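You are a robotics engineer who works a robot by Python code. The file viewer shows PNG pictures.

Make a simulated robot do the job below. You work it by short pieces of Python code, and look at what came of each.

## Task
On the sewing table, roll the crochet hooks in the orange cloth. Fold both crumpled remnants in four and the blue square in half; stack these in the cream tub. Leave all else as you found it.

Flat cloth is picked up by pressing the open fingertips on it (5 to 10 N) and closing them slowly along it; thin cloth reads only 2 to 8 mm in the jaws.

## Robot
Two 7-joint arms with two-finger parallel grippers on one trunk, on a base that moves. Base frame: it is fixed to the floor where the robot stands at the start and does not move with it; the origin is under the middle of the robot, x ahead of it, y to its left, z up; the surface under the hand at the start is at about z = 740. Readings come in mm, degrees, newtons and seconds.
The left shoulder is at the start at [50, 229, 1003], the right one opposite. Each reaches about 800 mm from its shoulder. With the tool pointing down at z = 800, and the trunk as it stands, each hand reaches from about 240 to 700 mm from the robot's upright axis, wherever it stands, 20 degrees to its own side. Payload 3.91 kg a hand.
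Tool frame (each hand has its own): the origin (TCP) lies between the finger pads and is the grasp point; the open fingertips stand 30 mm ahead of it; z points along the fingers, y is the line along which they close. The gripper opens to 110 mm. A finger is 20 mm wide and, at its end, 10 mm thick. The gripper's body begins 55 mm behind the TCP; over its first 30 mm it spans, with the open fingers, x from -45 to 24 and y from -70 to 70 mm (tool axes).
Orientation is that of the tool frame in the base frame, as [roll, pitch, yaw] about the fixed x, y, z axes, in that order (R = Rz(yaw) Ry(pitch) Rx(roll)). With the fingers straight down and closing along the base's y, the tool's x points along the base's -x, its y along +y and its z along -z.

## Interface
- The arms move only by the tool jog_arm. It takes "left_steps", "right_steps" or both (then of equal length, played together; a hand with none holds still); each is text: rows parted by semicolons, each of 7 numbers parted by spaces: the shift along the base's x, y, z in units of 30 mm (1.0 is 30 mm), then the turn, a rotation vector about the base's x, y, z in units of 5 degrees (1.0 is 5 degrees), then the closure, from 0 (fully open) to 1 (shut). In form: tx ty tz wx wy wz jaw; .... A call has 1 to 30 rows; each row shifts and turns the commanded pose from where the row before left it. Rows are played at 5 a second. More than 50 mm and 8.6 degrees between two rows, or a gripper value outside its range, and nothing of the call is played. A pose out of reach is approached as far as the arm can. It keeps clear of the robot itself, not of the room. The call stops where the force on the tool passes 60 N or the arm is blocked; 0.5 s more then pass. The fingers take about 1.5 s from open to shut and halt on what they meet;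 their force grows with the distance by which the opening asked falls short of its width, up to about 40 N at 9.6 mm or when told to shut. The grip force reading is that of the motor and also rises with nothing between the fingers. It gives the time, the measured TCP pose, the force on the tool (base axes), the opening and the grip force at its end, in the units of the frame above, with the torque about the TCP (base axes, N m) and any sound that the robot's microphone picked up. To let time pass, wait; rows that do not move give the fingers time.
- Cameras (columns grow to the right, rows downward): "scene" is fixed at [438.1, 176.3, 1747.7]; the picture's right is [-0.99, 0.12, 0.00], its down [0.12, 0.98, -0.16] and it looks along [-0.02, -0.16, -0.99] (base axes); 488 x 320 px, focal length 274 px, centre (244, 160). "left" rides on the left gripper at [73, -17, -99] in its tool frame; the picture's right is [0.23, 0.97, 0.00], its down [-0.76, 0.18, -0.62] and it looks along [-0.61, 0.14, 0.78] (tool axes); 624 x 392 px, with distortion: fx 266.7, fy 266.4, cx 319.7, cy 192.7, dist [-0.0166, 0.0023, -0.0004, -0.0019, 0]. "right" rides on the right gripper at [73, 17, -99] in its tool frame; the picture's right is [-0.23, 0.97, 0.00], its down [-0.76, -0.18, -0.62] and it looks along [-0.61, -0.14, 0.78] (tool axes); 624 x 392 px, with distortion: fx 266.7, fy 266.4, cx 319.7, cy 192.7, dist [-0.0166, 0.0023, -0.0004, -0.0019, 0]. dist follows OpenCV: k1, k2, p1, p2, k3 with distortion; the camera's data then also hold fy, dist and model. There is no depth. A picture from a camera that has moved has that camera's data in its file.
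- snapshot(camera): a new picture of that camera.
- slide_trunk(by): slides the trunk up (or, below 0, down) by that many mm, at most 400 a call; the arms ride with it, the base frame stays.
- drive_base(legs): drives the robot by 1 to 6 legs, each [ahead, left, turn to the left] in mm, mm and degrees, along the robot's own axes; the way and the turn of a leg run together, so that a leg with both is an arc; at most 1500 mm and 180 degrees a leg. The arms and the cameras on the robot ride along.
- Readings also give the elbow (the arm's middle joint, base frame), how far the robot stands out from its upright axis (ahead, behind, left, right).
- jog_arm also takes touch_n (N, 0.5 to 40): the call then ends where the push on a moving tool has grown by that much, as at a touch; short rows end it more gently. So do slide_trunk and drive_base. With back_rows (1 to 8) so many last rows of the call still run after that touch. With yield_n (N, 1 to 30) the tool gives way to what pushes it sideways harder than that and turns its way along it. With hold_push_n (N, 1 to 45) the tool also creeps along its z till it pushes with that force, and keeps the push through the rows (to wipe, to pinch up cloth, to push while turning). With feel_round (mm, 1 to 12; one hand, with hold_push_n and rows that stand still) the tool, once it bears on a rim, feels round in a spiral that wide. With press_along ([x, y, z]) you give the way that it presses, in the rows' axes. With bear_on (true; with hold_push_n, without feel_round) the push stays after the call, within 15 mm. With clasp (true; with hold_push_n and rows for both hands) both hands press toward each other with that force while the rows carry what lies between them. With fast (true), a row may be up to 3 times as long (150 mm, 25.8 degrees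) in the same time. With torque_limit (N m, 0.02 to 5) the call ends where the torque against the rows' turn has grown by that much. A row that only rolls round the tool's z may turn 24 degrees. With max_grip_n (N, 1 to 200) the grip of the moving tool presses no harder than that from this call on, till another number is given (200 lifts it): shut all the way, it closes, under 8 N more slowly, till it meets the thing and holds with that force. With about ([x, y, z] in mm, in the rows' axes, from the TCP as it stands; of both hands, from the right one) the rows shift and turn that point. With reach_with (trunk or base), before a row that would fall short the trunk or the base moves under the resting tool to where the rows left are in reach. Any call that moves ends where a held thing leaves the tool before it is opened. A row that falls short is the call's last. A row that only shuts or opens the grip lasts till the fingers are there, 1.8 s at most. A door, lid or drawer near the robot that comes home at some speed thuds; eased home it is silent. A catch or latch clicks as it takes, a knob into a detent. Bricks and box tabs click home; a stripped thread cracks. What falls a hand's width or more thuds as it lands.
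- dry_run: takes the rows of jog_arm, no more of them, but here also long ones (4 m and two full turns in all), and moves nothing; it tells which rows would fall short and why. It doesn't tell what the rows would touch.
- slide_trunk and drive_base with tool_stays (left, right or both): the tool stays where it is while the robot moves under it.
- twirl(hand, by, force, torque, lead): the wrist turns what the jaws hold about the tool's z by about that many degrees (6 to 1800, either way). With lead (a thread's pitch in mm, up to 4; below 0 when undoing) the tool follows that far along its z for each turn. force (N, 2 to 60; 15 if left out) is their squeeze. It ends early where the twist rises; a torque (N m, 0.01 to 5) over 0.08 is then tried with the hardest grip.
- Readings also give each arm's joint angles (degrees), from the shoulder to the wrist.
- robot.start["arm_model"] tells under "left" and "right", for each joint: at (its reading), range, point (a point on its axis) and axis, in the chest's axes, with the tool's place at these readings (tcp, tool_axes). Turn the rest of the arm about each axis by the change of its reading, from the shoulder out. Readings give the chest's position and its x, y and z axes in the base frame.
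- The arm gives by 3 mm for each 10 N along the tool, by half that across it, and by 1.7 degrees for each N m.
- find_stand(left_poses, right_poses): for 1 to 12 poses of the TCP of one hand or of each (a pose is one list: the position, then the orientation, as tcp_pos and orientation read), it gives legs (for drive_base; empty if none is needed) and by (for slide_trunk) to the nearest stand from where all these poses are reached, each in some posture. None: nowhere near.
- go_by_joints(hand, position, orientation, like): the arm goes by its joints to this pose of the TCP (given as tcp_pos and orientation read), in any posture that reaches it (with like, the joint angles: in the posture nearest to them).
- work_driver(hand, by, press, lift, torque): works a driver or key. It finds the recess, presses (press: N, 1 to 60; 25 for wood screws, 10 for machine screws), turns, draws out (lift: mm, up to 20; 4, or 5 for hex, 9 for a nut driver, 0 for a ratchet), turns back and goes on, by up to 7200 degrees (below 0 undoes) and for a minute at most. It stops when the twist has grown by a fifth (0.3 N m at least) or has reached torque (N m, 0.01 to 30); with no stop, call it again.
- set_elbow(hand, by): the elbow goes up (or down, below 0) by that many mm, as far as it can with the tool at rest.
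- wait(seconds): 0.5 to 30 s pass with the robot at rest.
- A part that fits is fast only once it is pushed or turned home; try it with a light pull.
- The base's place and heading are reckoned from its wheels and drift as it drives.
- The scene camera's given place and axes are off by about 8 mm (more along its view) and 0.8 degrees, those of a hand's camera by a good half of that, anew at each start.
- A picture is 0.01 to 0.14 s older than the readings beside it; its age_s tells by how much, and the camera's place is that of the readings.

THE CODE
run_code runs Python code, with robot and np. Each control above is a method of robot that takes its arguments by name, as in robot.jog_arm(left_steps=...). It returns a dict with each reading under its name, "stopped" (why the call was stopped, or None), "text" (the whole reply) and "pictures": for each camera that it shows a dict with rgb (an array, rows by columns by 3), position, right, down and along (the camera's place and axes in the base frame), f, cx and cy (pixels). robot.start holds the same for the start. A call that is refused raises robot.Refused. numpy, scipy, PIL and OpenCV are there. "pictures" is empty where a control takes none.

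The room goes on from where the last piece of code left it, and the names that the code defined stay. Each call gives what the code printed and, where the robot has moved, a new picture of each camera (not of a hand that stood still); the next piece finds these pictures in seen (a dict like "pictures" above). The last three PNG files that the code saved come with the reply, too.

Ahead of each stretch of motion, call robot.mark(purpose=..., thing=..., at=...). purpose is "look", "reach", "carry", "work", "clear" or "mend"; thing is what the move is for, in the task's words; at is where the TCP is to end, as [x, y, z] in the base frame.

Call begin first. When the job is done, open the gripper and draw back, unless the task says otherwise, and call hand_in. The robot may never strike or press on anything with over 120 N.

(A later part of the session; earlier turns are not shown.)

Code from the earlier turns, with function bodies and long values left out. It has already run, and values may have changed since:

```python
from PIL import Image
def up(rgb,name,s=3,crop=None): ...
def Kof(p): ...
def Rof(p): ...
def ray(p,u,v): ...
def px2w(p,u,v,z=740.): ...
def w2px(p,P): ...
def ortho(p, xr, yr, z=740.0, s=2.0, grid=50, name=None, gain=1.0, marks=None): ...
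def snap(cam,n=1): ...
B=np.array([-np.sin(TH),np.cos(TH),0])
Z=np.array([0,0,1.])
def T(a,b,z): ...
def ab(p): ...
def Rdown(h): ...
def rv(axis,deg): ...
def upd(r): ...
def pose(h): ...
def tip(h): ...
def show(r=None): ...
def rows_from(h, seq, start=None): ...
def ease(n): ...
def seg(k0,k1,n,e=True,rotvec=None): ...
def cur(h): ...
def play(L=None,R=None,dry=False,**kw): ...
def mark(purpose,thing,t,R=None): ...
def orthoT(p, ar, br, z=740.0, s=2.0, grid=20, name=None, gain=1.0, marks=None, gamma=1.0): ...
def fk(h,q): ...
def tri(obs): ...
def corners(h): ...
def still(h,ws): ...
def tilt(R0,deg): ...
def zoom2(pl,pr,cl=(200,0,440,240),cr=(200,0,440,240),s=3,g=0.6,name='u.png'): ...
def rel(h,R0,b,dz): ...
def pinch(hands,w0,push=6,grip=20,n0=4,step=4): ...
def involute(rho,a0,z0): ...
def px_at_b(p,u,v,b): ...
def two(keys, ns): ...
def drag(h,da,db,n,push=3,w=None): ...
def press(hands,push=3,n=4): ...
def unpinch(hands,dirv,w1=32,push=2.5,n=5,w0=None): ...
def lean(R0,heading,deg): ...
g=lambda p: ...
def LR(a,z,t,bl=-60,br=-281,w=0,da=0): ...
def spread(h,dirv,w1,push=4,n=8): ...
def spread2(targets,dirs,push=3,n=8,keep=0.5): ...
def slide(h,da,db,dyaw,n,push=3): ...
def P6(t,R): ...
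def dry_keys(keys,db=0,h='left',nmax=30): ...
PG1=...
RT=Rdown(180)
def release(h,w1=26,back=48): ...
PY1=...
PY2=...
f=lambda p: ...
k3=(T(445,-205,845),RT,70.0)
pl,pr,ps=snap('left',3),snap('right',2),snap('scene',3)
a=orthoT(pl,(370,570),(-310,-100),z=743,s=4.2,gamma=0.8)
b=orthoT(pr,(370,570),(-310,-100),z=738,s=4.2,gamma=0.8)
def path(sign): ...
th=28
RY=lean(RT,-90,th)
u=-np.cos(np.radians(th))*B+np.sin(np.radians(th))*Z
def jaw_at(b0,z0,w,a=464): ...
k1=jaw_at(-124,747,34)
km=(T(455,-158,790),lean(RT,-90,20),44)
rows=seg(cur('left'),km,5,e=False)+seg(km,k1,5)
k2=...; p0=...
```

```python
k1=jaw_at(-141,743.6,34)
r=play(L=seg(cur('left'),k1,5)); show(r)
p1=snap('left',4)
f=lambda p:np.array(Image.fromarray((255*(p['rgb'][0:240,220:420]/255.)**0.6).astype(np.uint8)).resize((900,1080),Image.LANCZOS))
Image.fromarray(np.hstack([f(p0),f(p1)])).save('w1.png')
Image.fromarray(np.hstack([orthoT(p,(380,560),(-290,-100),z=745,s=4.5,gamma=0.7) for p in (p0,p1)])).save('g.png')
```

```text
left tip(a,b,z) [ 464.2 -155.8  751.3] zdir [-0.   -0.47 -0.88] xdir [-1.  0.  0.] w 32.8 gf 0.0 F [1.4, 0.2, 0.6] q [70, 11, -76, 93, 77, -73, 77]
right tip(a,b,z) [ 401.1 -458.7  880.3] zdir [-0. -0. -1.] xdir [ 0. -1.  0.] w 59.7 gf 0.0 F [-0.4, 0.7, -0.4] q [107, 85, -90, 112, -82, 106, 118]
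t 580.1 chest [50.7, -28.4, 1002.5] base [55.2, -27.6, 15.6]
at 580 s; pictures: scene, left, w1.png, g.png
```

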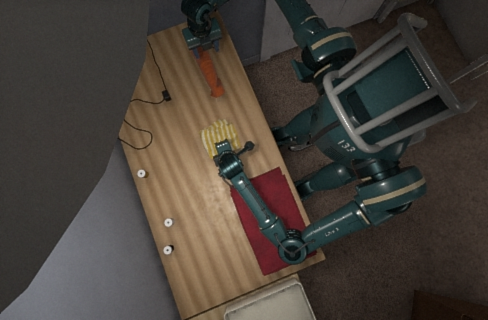

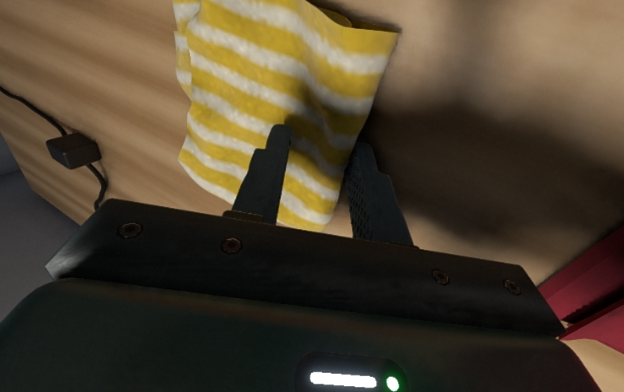

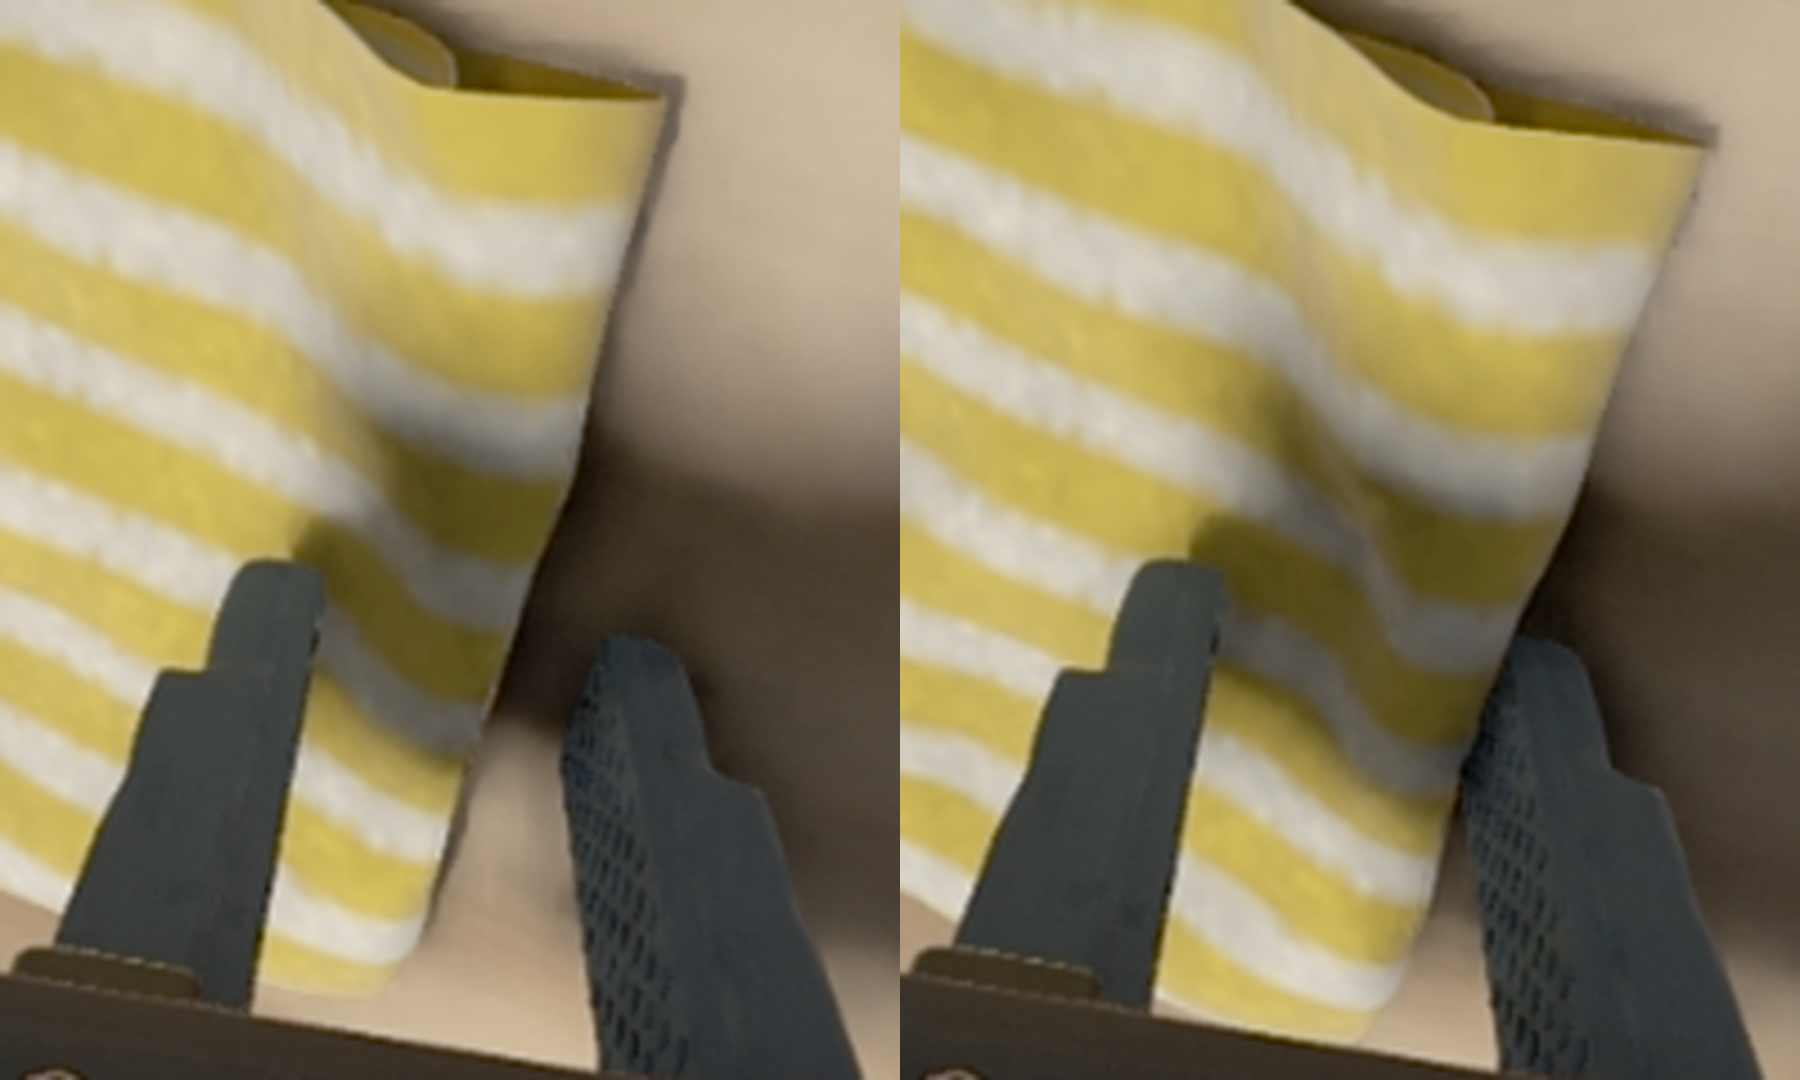

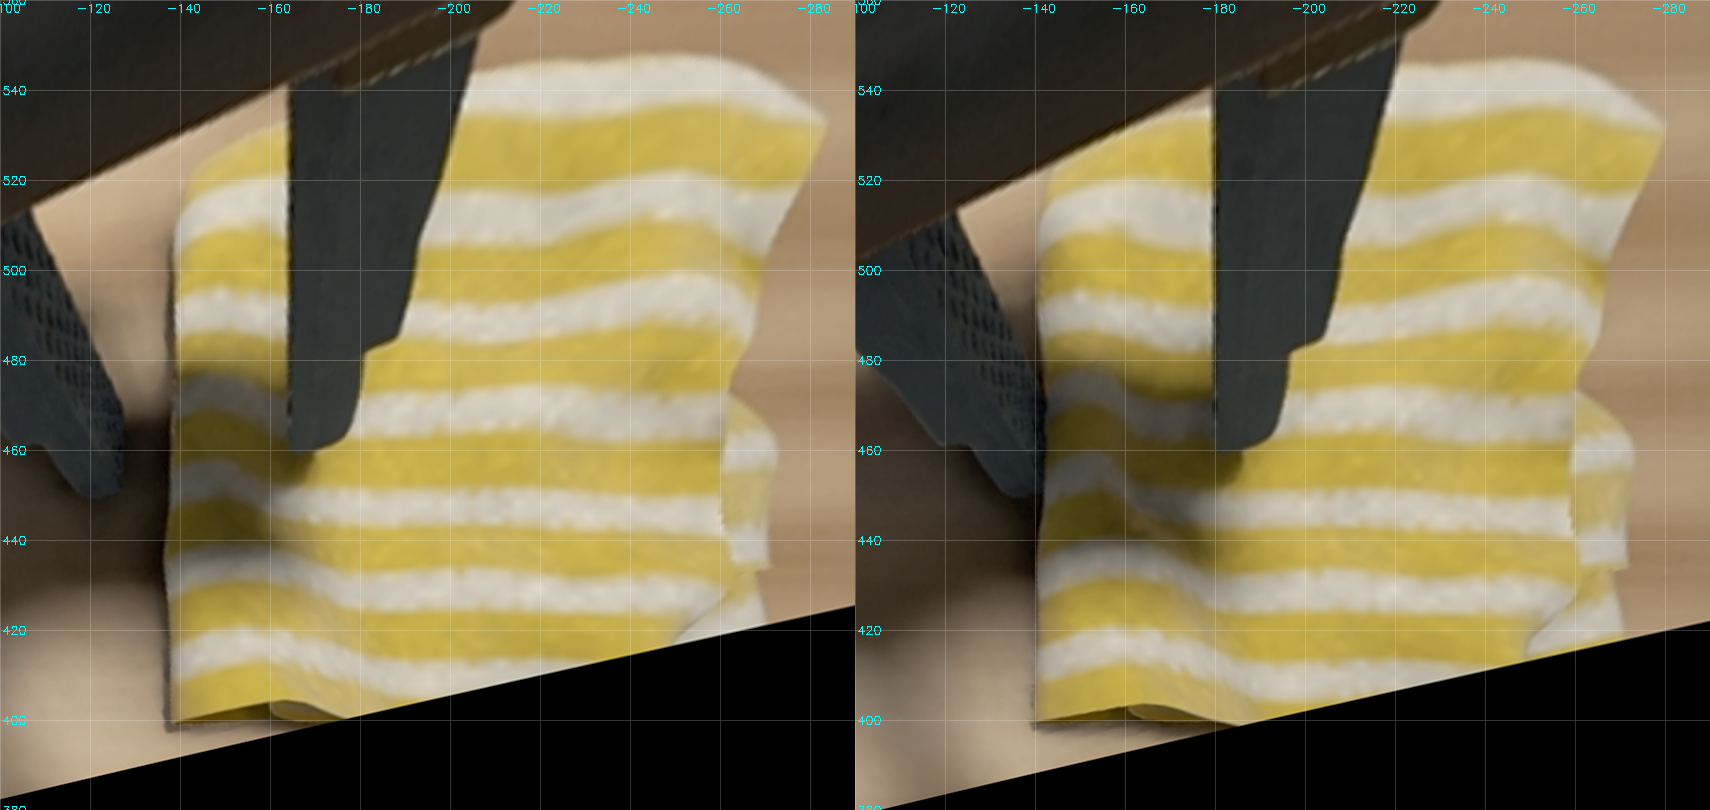

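```python
ims=[]
for p in (PG1,PY1,PY2):
    print(ab(np.array(p['position'])))
    ims.append(orthoT(p,(550,760),(-270,-90),z=748,s=3.4,gamma=0.75))
Image.fromarray(np.hstack(ims)).save('g.png')
```

```text
[ 400.02574933 -179.82964126  977.        ]
[450.28033059 -24.17361966 869.8       ]
[ 470.98664898 -103.86181438  848.8       ]
at 580 s; pictures: g.png
```

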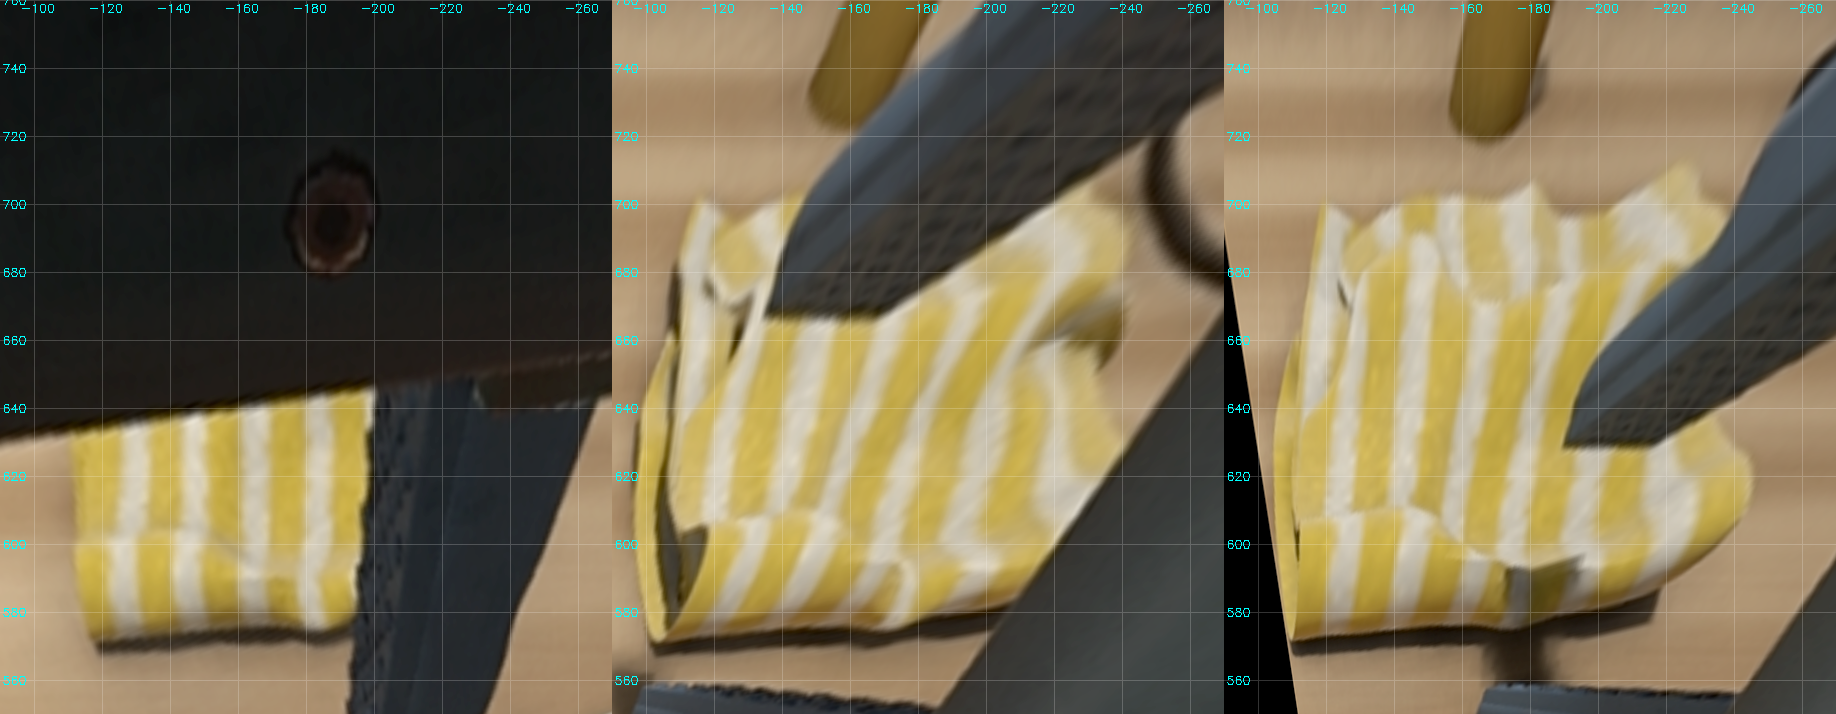

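```python
rows=[jaw_at(-143,744.5,34),jaw_at(-145,747.5,34),jaw_at(-147.5,751,34),jaw_at(-150,753,34),jaw_at(-153,753,34)]
r=play(L=rows); show(r)
p2=snap('left',4)
Image.fromarray(np.hstack([f(p1),f(p2)])).save('w1.png')
Image.fromarray(np.hstack([orthoT(p,(380,560),(-290,-100),z=745,s=4.5,gamma=0.7) for p in (p1,p2)])).save('g.png')
```

```text
left tip(a,b,z) [ 464.2 -167.7  760.8] zdir [-0.   -0.47 -0.88] xdir [-1.  0.  0.] w 32.8 gf 0.1 F [1.4, 0.3, 0.6] q [71, 9, -76, 91, 77, -74, 77]
right tip(a,b,z) [ 401.1 -458.7  880.3] zdir [-0. -0. -1.] xdir [ 0. -1.  0.] w 59.7 gf 0.1 F [-0.4, 0.7, -0.3] q [107, 85, -90, 112, -82, 106, 118]
t 581.5 chest [50.7, -28.5, 1002.5] base [55.2, -27.6, 15.6]
at 581 s; pictures: scene, left, w1.png, g.png
```

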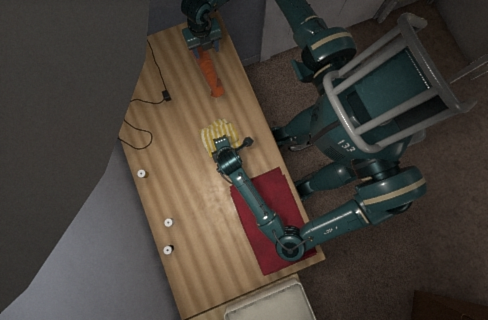

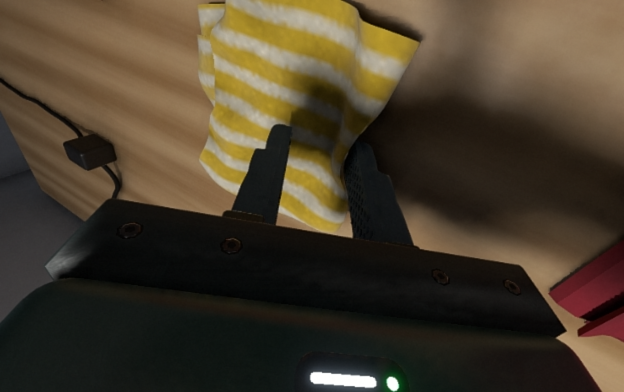

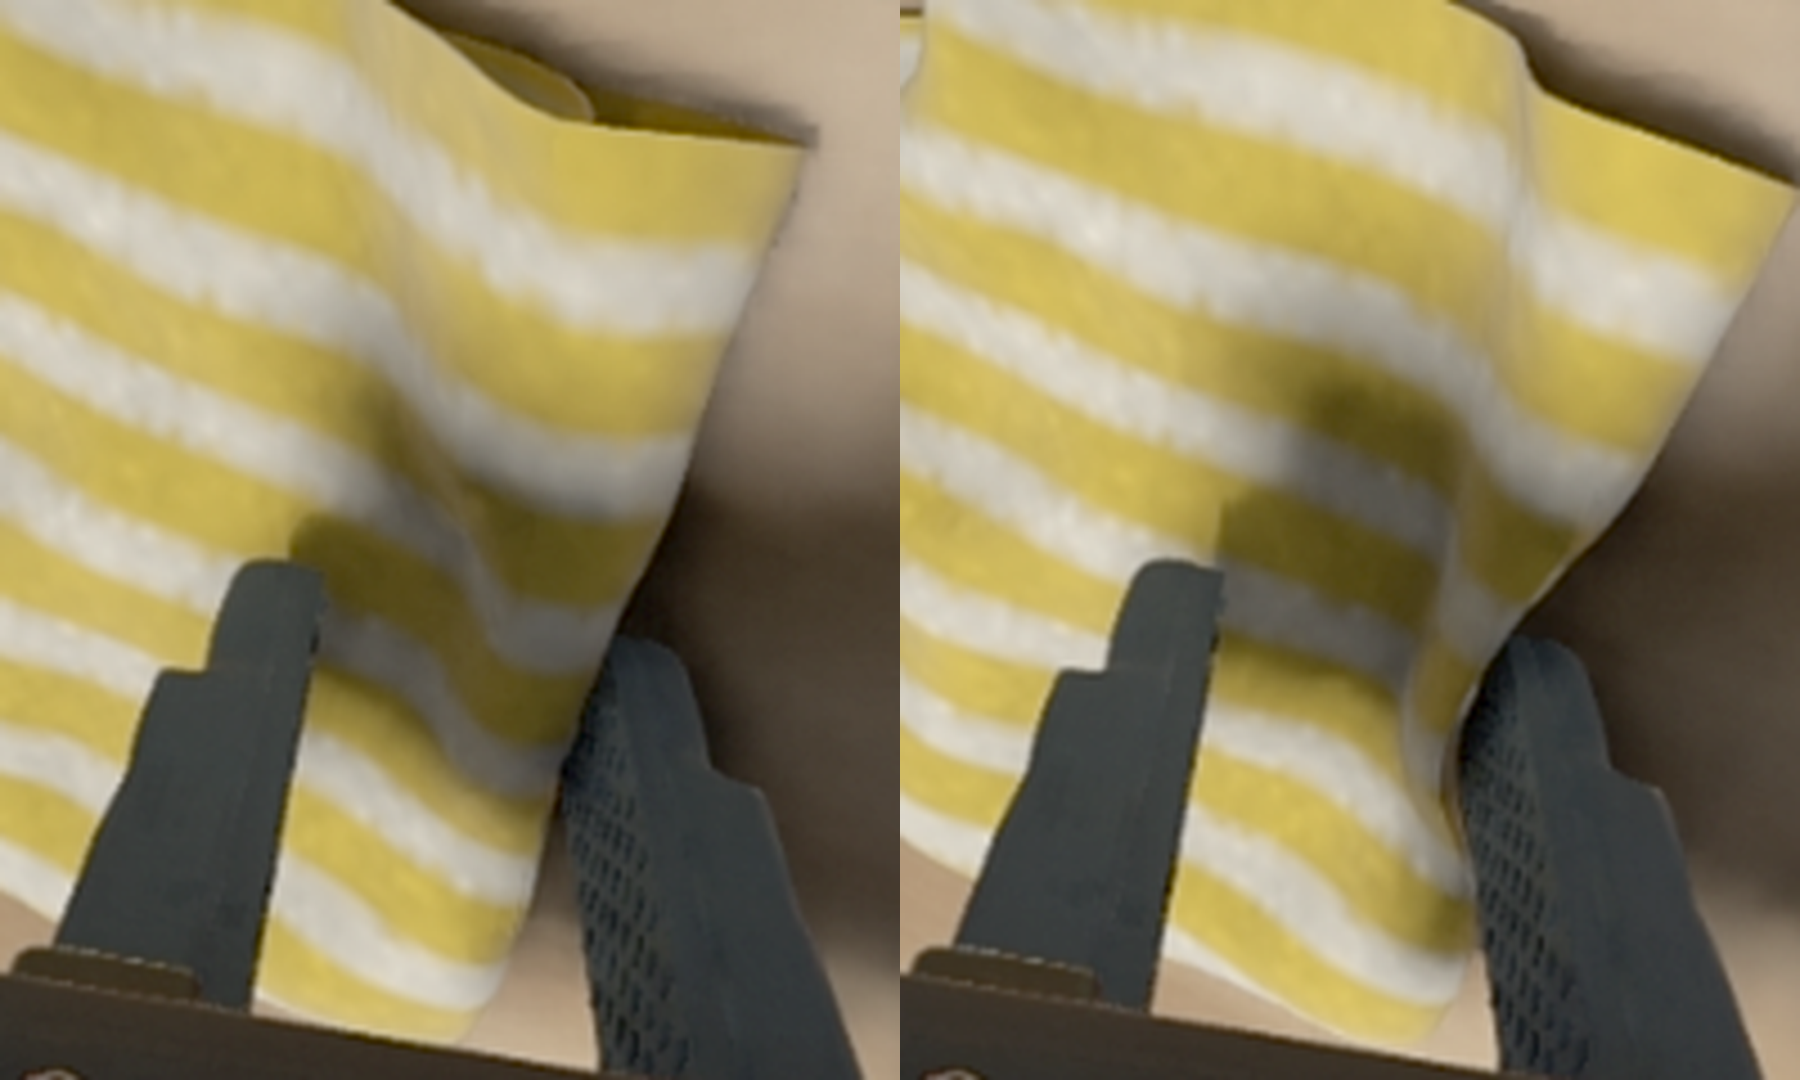

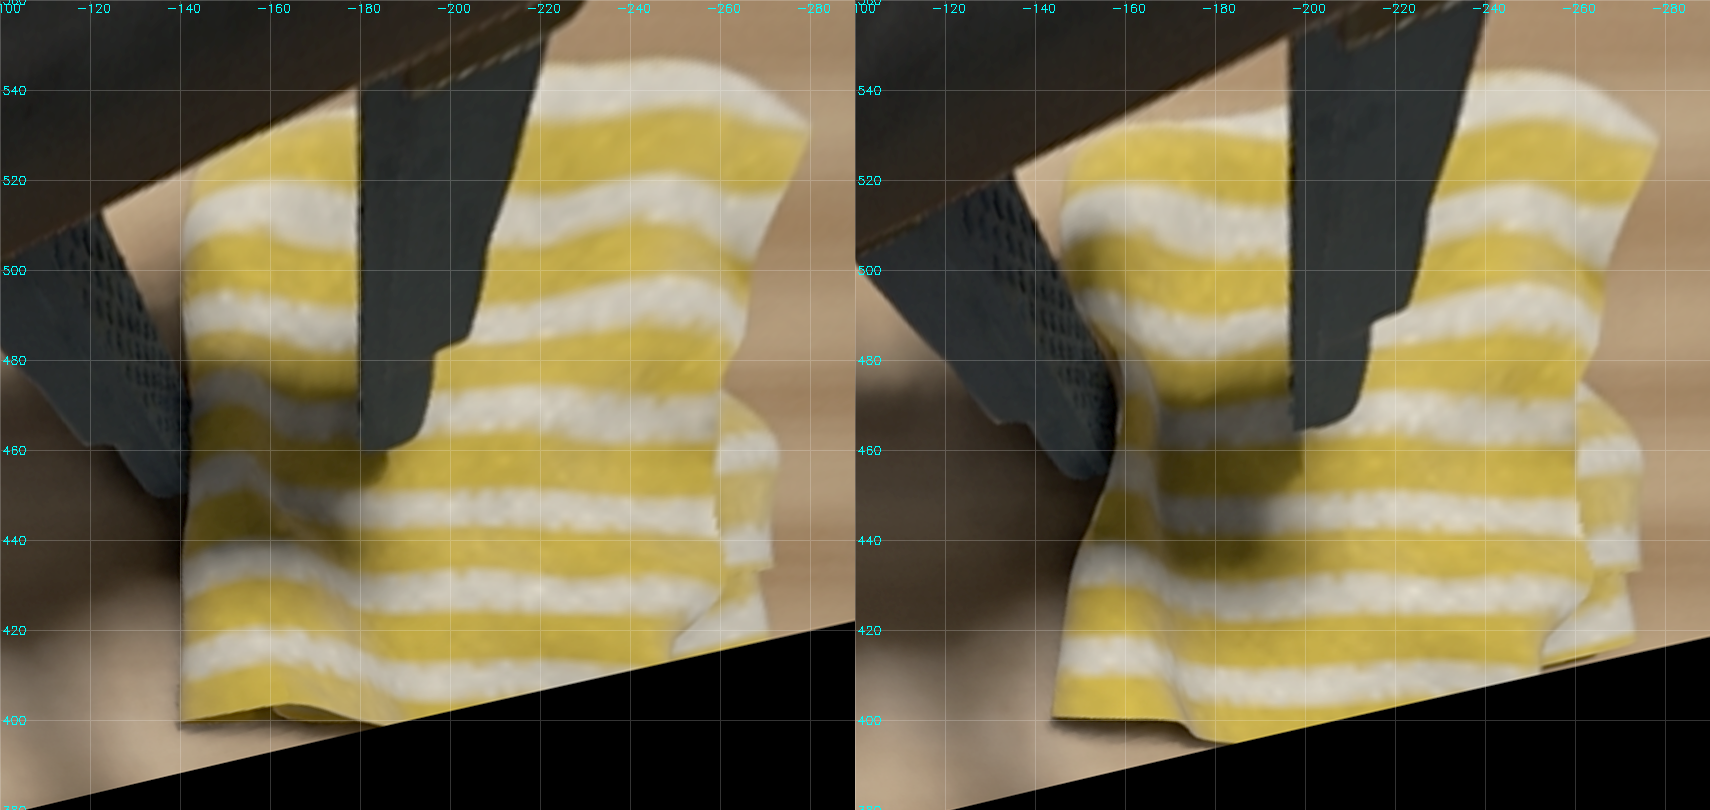

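```python
def jaw2(b0,z0,w,th,a=464):
    u=-np.cos(np.radians(th))*B+np.sin(np.radians(th))*Z
    return (T(a,b0,z0)+u*w/2,lean(RT,-90,th),w)
rows=[jaw2(b,z,34,t) for b,z,t in [(-153,753.3,31),(-153,754,36),(-153,755,41),(-153,756.5,46),(-153,758.5,51),(-153,761,55),(-153,764,58),(-153,766,59)]]
if 'every row' in play(L=rows,dry=True)['text']:
    r=play(L=rows); show(r)
    p3=snap('left',4)
    Image.fromarray(np.hstack([f(p2),f(p3)])).save('w1.png')
```

```text
every row is in reach
left tip(a,b,z) [ 464.1 -161.9  780.3] zdir [ 0.   -0.86 -0.51] xdir [-1. -0.  0.] w 32.8 gf 0.1 F [3.6, 0.7, 1.7] q [53, 22, -65, 100, 84, -50, 60]
right tip(a,b,z) [ 401.1 -458.7  880.3] zdir [-0. -0. -1.] xdir [ 0. -1.  0.] w 59.7 gf 0.0 F [-0.2, 0.6, -0.3] q [107, 85, -90, 112, -82, 106, 118]
t 583.3 chest [50.7, -28.4, 1002.5] base [55.2, -27.6, 15.6]
at 583 s; pictures: scene, left, w1.png
```

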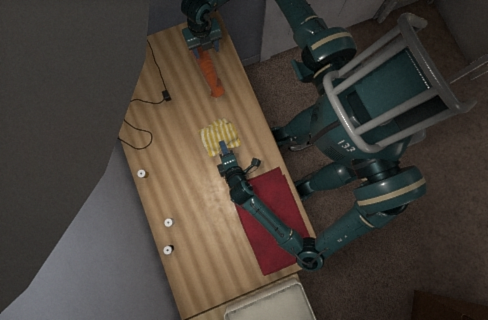

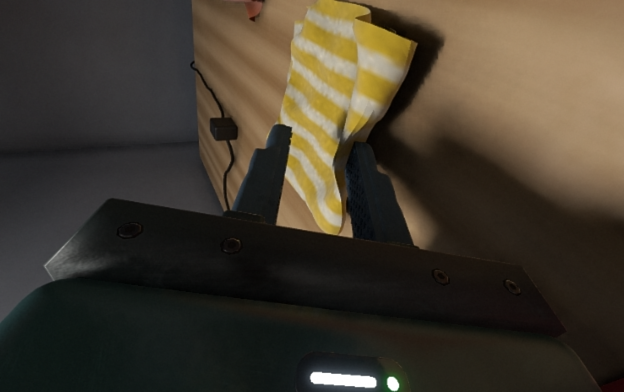

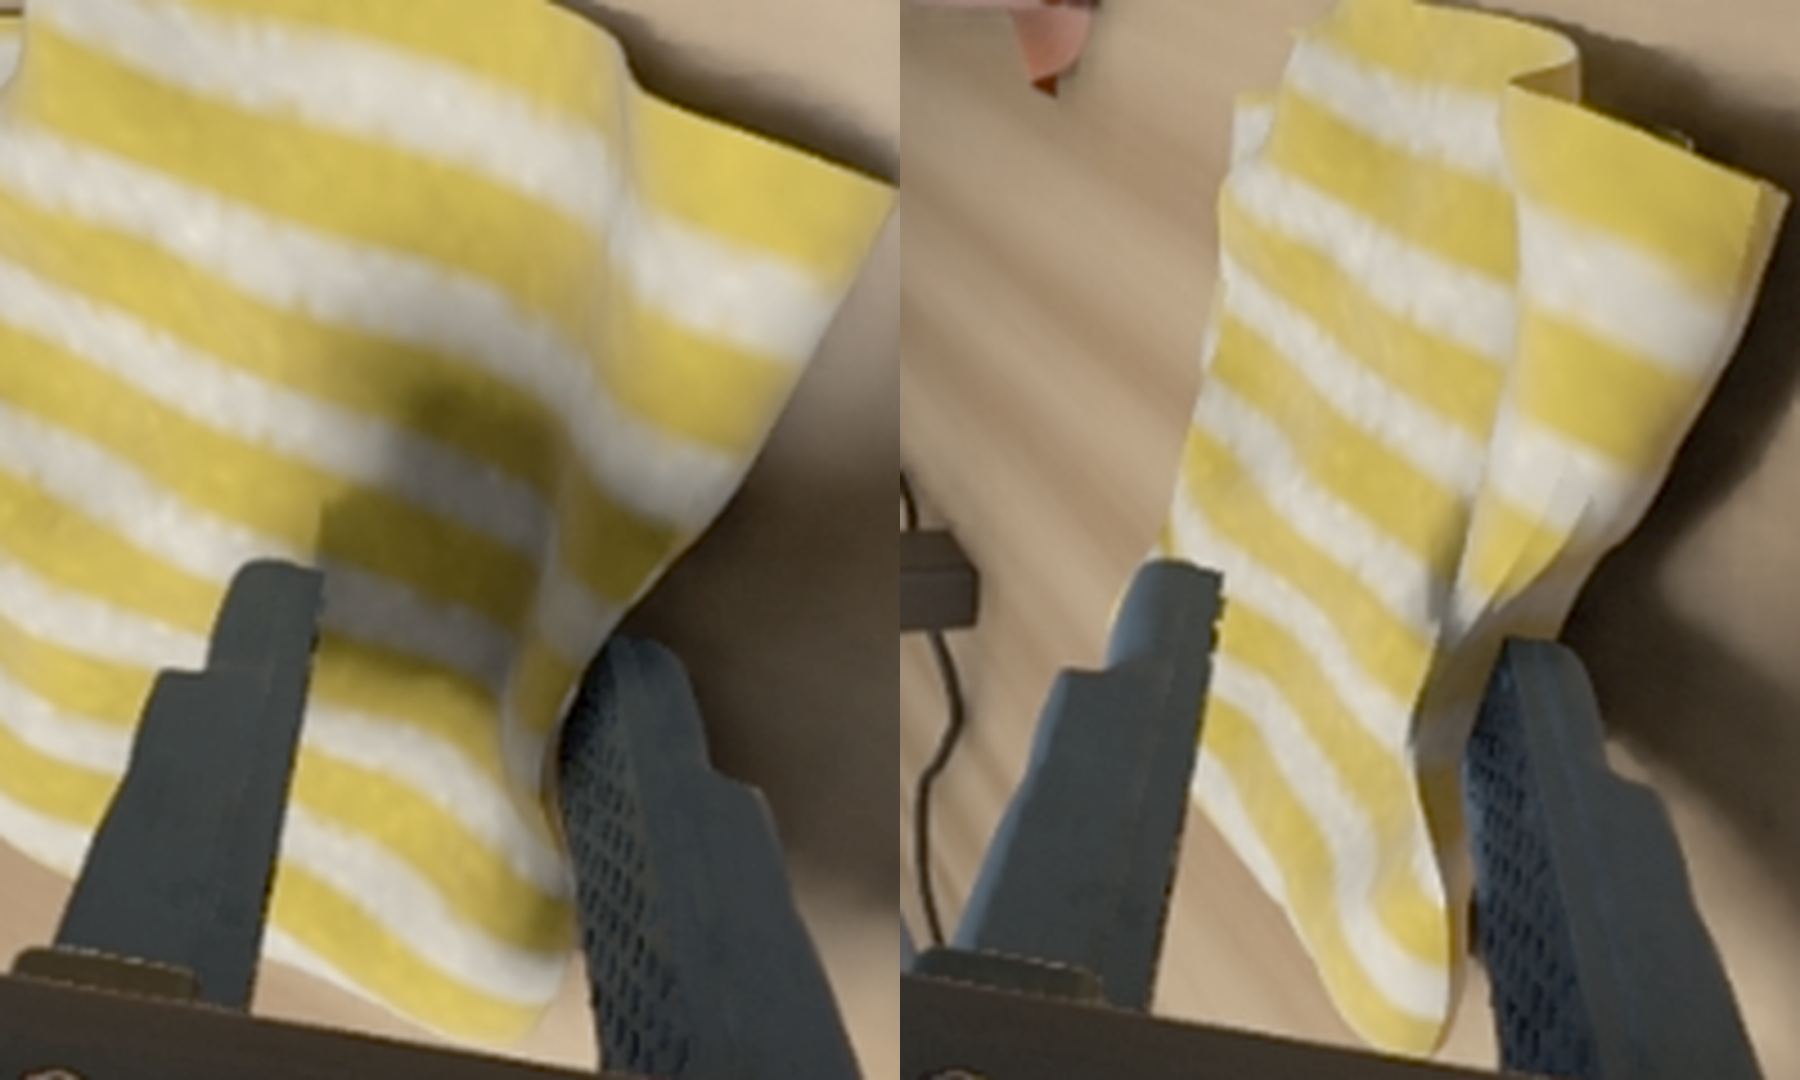

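```python
rows=[jaw2(b,z,34,59) for b,z in [(-155,764.5),(-158,762.5),(-161.5,760),(-164,758.5),(-165,758)]]
r=play(L=rows); show(r)
p4=snap('left',4)
Image.fromarray(np.hstack([f(p3),f(p4)])).save('w1.png')
```

```text
left tip(a,b,z) [ 463.6 -174.   773.2] zdir [ 0.   -0.86 -0.51] xdir [-1. -0.  0.] w 32.8 gf 0.2 F [3.2, 0.9, 1.4] q [53, 20, -66, 99, 83, -49, 60]
right tip(a,b,z) [ 401.2 -458.6  880.3] zdir [-0. -0. -1.] xdir [ 0. -1.  0.] w 59.7 gf 0.1 F [-0.2, 0.7, -0.3] q [107, 85, -90, 112, -82, 106, 118]
t 584.8 chest [50.7, -28.4, 1002.5] base [55.2, -27.6, 15.6]
at 585 s; pictures: scene, left, w1.png
```

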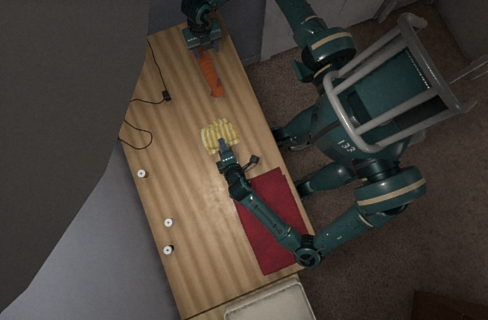

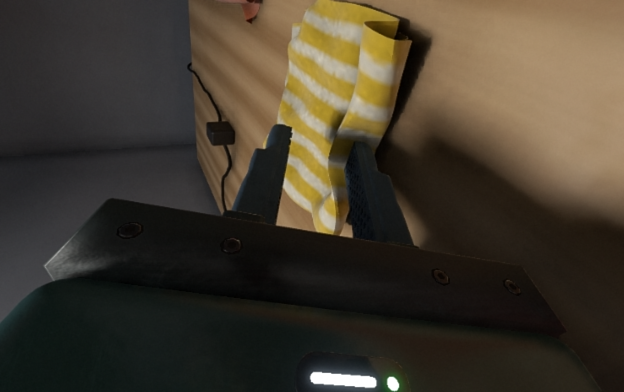

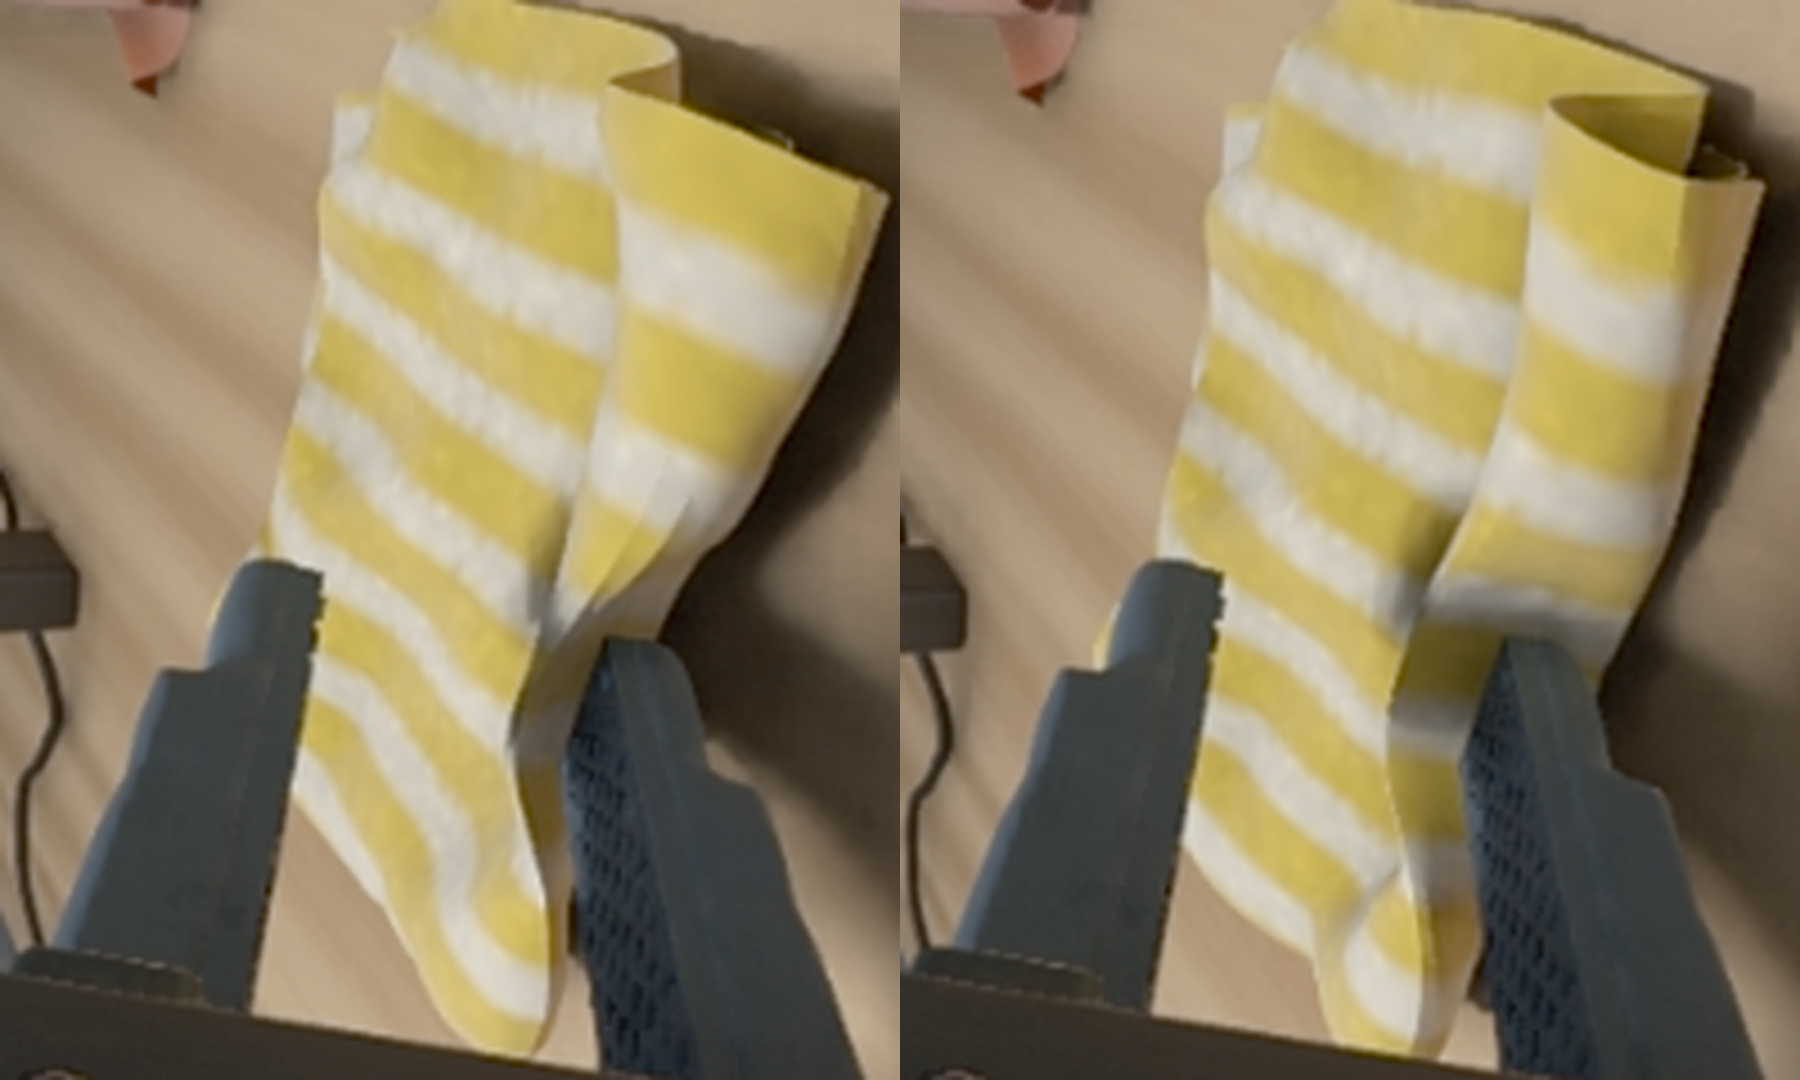

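```python
p4=snap('left',12)
g=lambda p:np.array(Image.fromarray((255*np.clip(p['rgb'][10:240,300:425]/215.,0,1)**0.75).astype(np.uint8)).resize((625,1150),Image.LANCZOS))
Image.fromarray(np.hstack([g(p2),g(p3),g(p4)])).save('w1.png')
ps=snap('scene',12); orthoT(ps,(370,560),(-310,-110),z=760,s=4.5,name='s.png',gamma=0.8)
pr=snap('right',6)
Image.fromarray((255*np.clip(pr['rgb'][190:270,240:380]/200.,0,1)**0.7).astype(np.uint8)).resize((1120,640),Image.LANCZOS).save('w2.png')
```

```text
at 585 s; pictures: w1.png, s.png, w2.png
```

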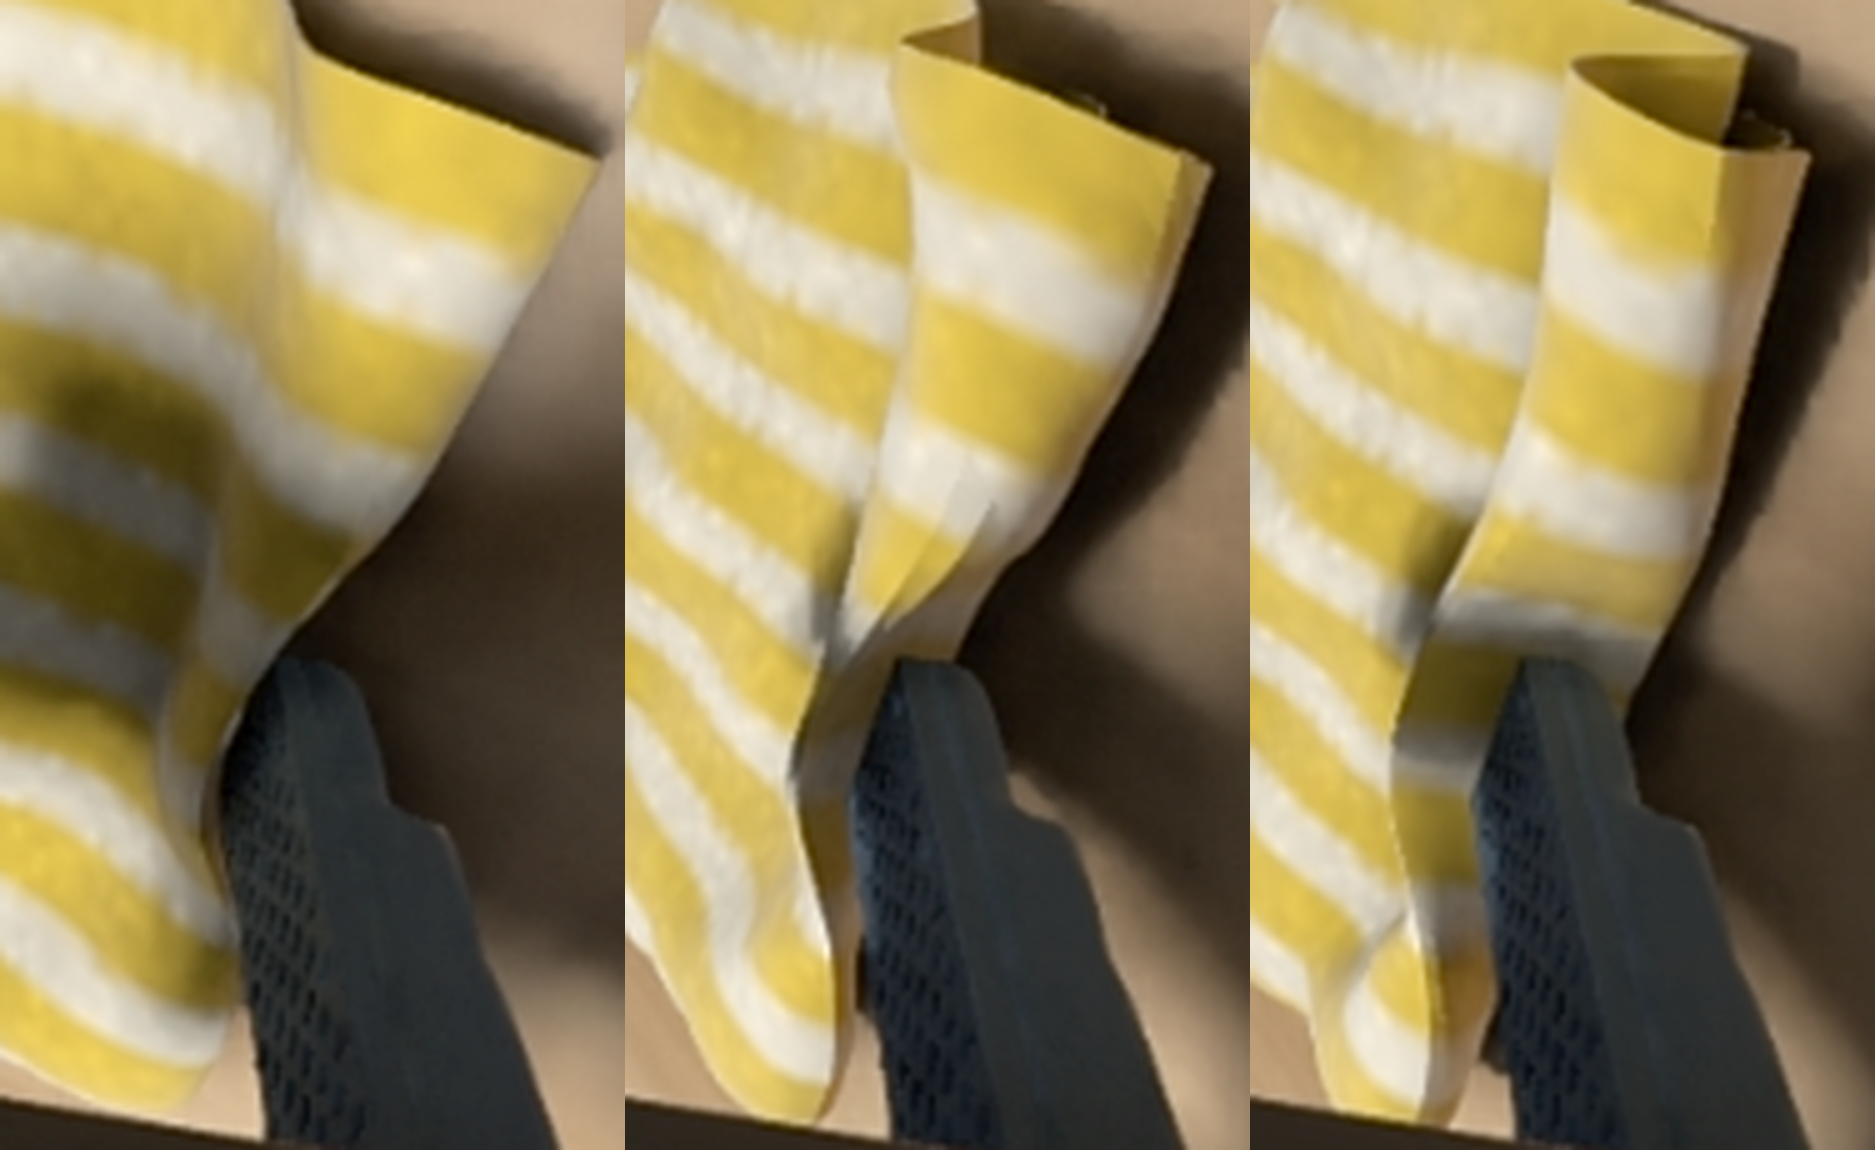

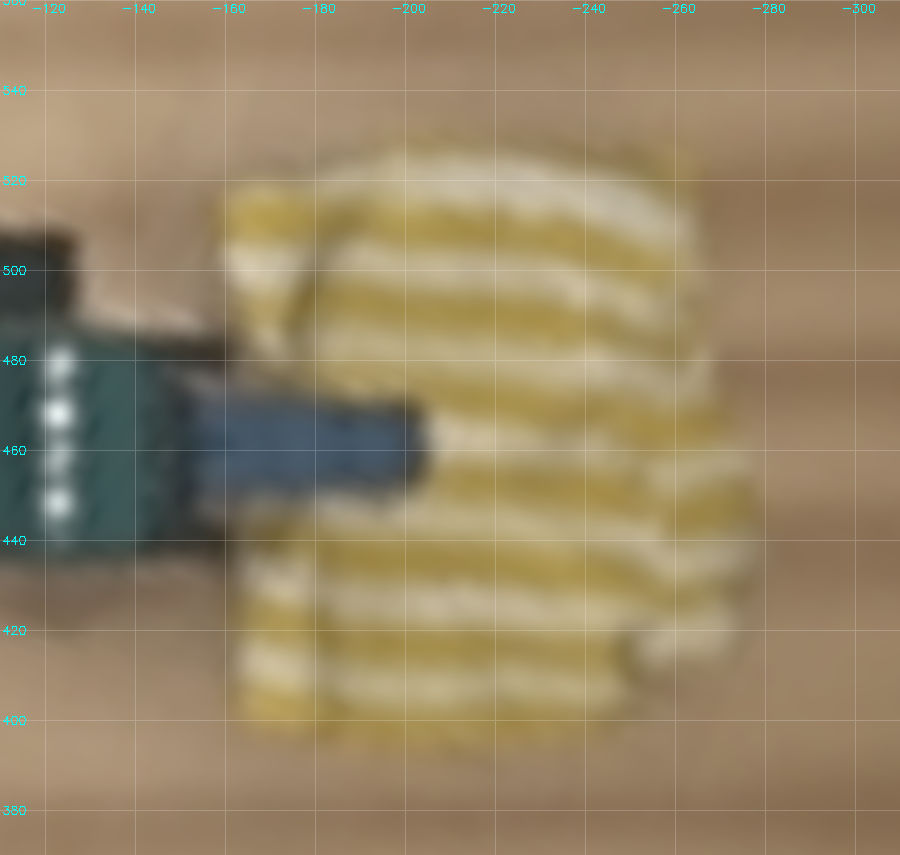

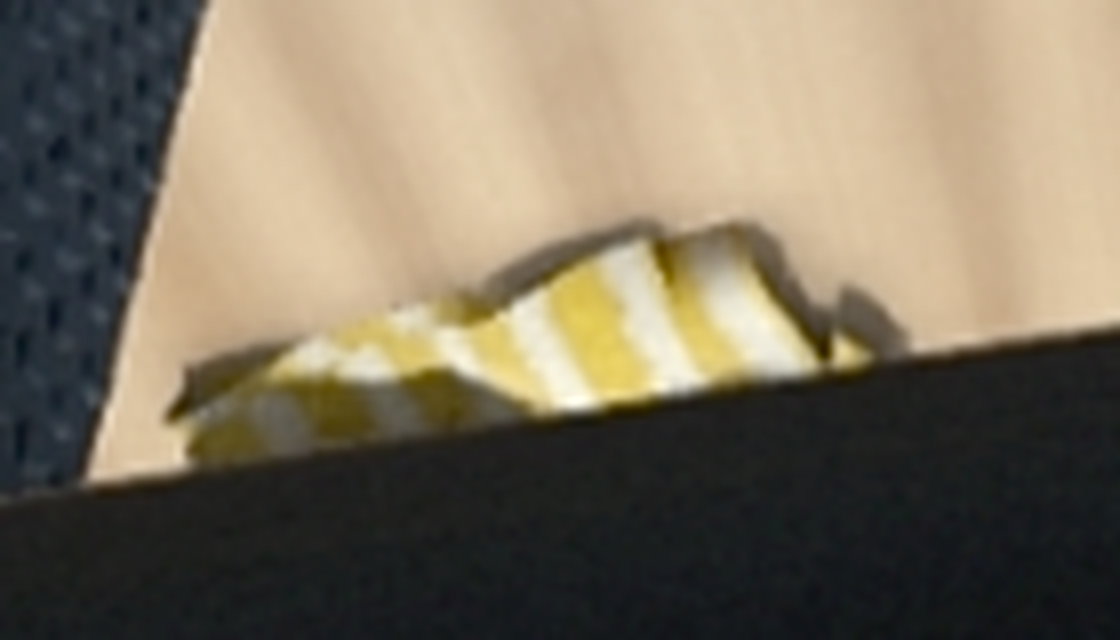

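```python
rows=[jaw2(b,z,w,t) for b,z,w,t in [(-165,758,34,55),(-165,758,34,48),(-165,758,32,41),(-165,757.8,30,34),(-165,757.5,28,27),(-165,757.2,26,21),(-165,757,24,18)]]
r=play(L=rows); show(r)
p5=snap('left',6)
Image.fromarray(np.hstack([f(p4),f(p5)])).save('w1.png')
orthoT(p5,(380,560),(-290,-110),z=757,s=4.5,gamma=0.7,name='g.png')
```

```text
left tip(a,b,z) [ 464.6 -176.6  761.3] zdir [ 0.   -0.31 -0.95] xdir [-1. -0. -0.] w 23.5 gf 0.1 F [1.3, 0.2, 0.7] q [76, 2, -78, 84, 78, -81, 80]
right tip(a,b,z) [ 401.2 -458.8  880.3] zdir [-0. -0. -1.] xdir [ 0. -1.  0.] w 59.7 gf 0.0 F [-0.3, 0.5, -0.5] q [107, 85, -90, 112, -82, 106, 118]
t 586.5 chest [50.7, -28.4, 1002.0] base [55.2, -27.6, 15.6]
at 587 s; pictures: scene, left, w1.png, g.png
```

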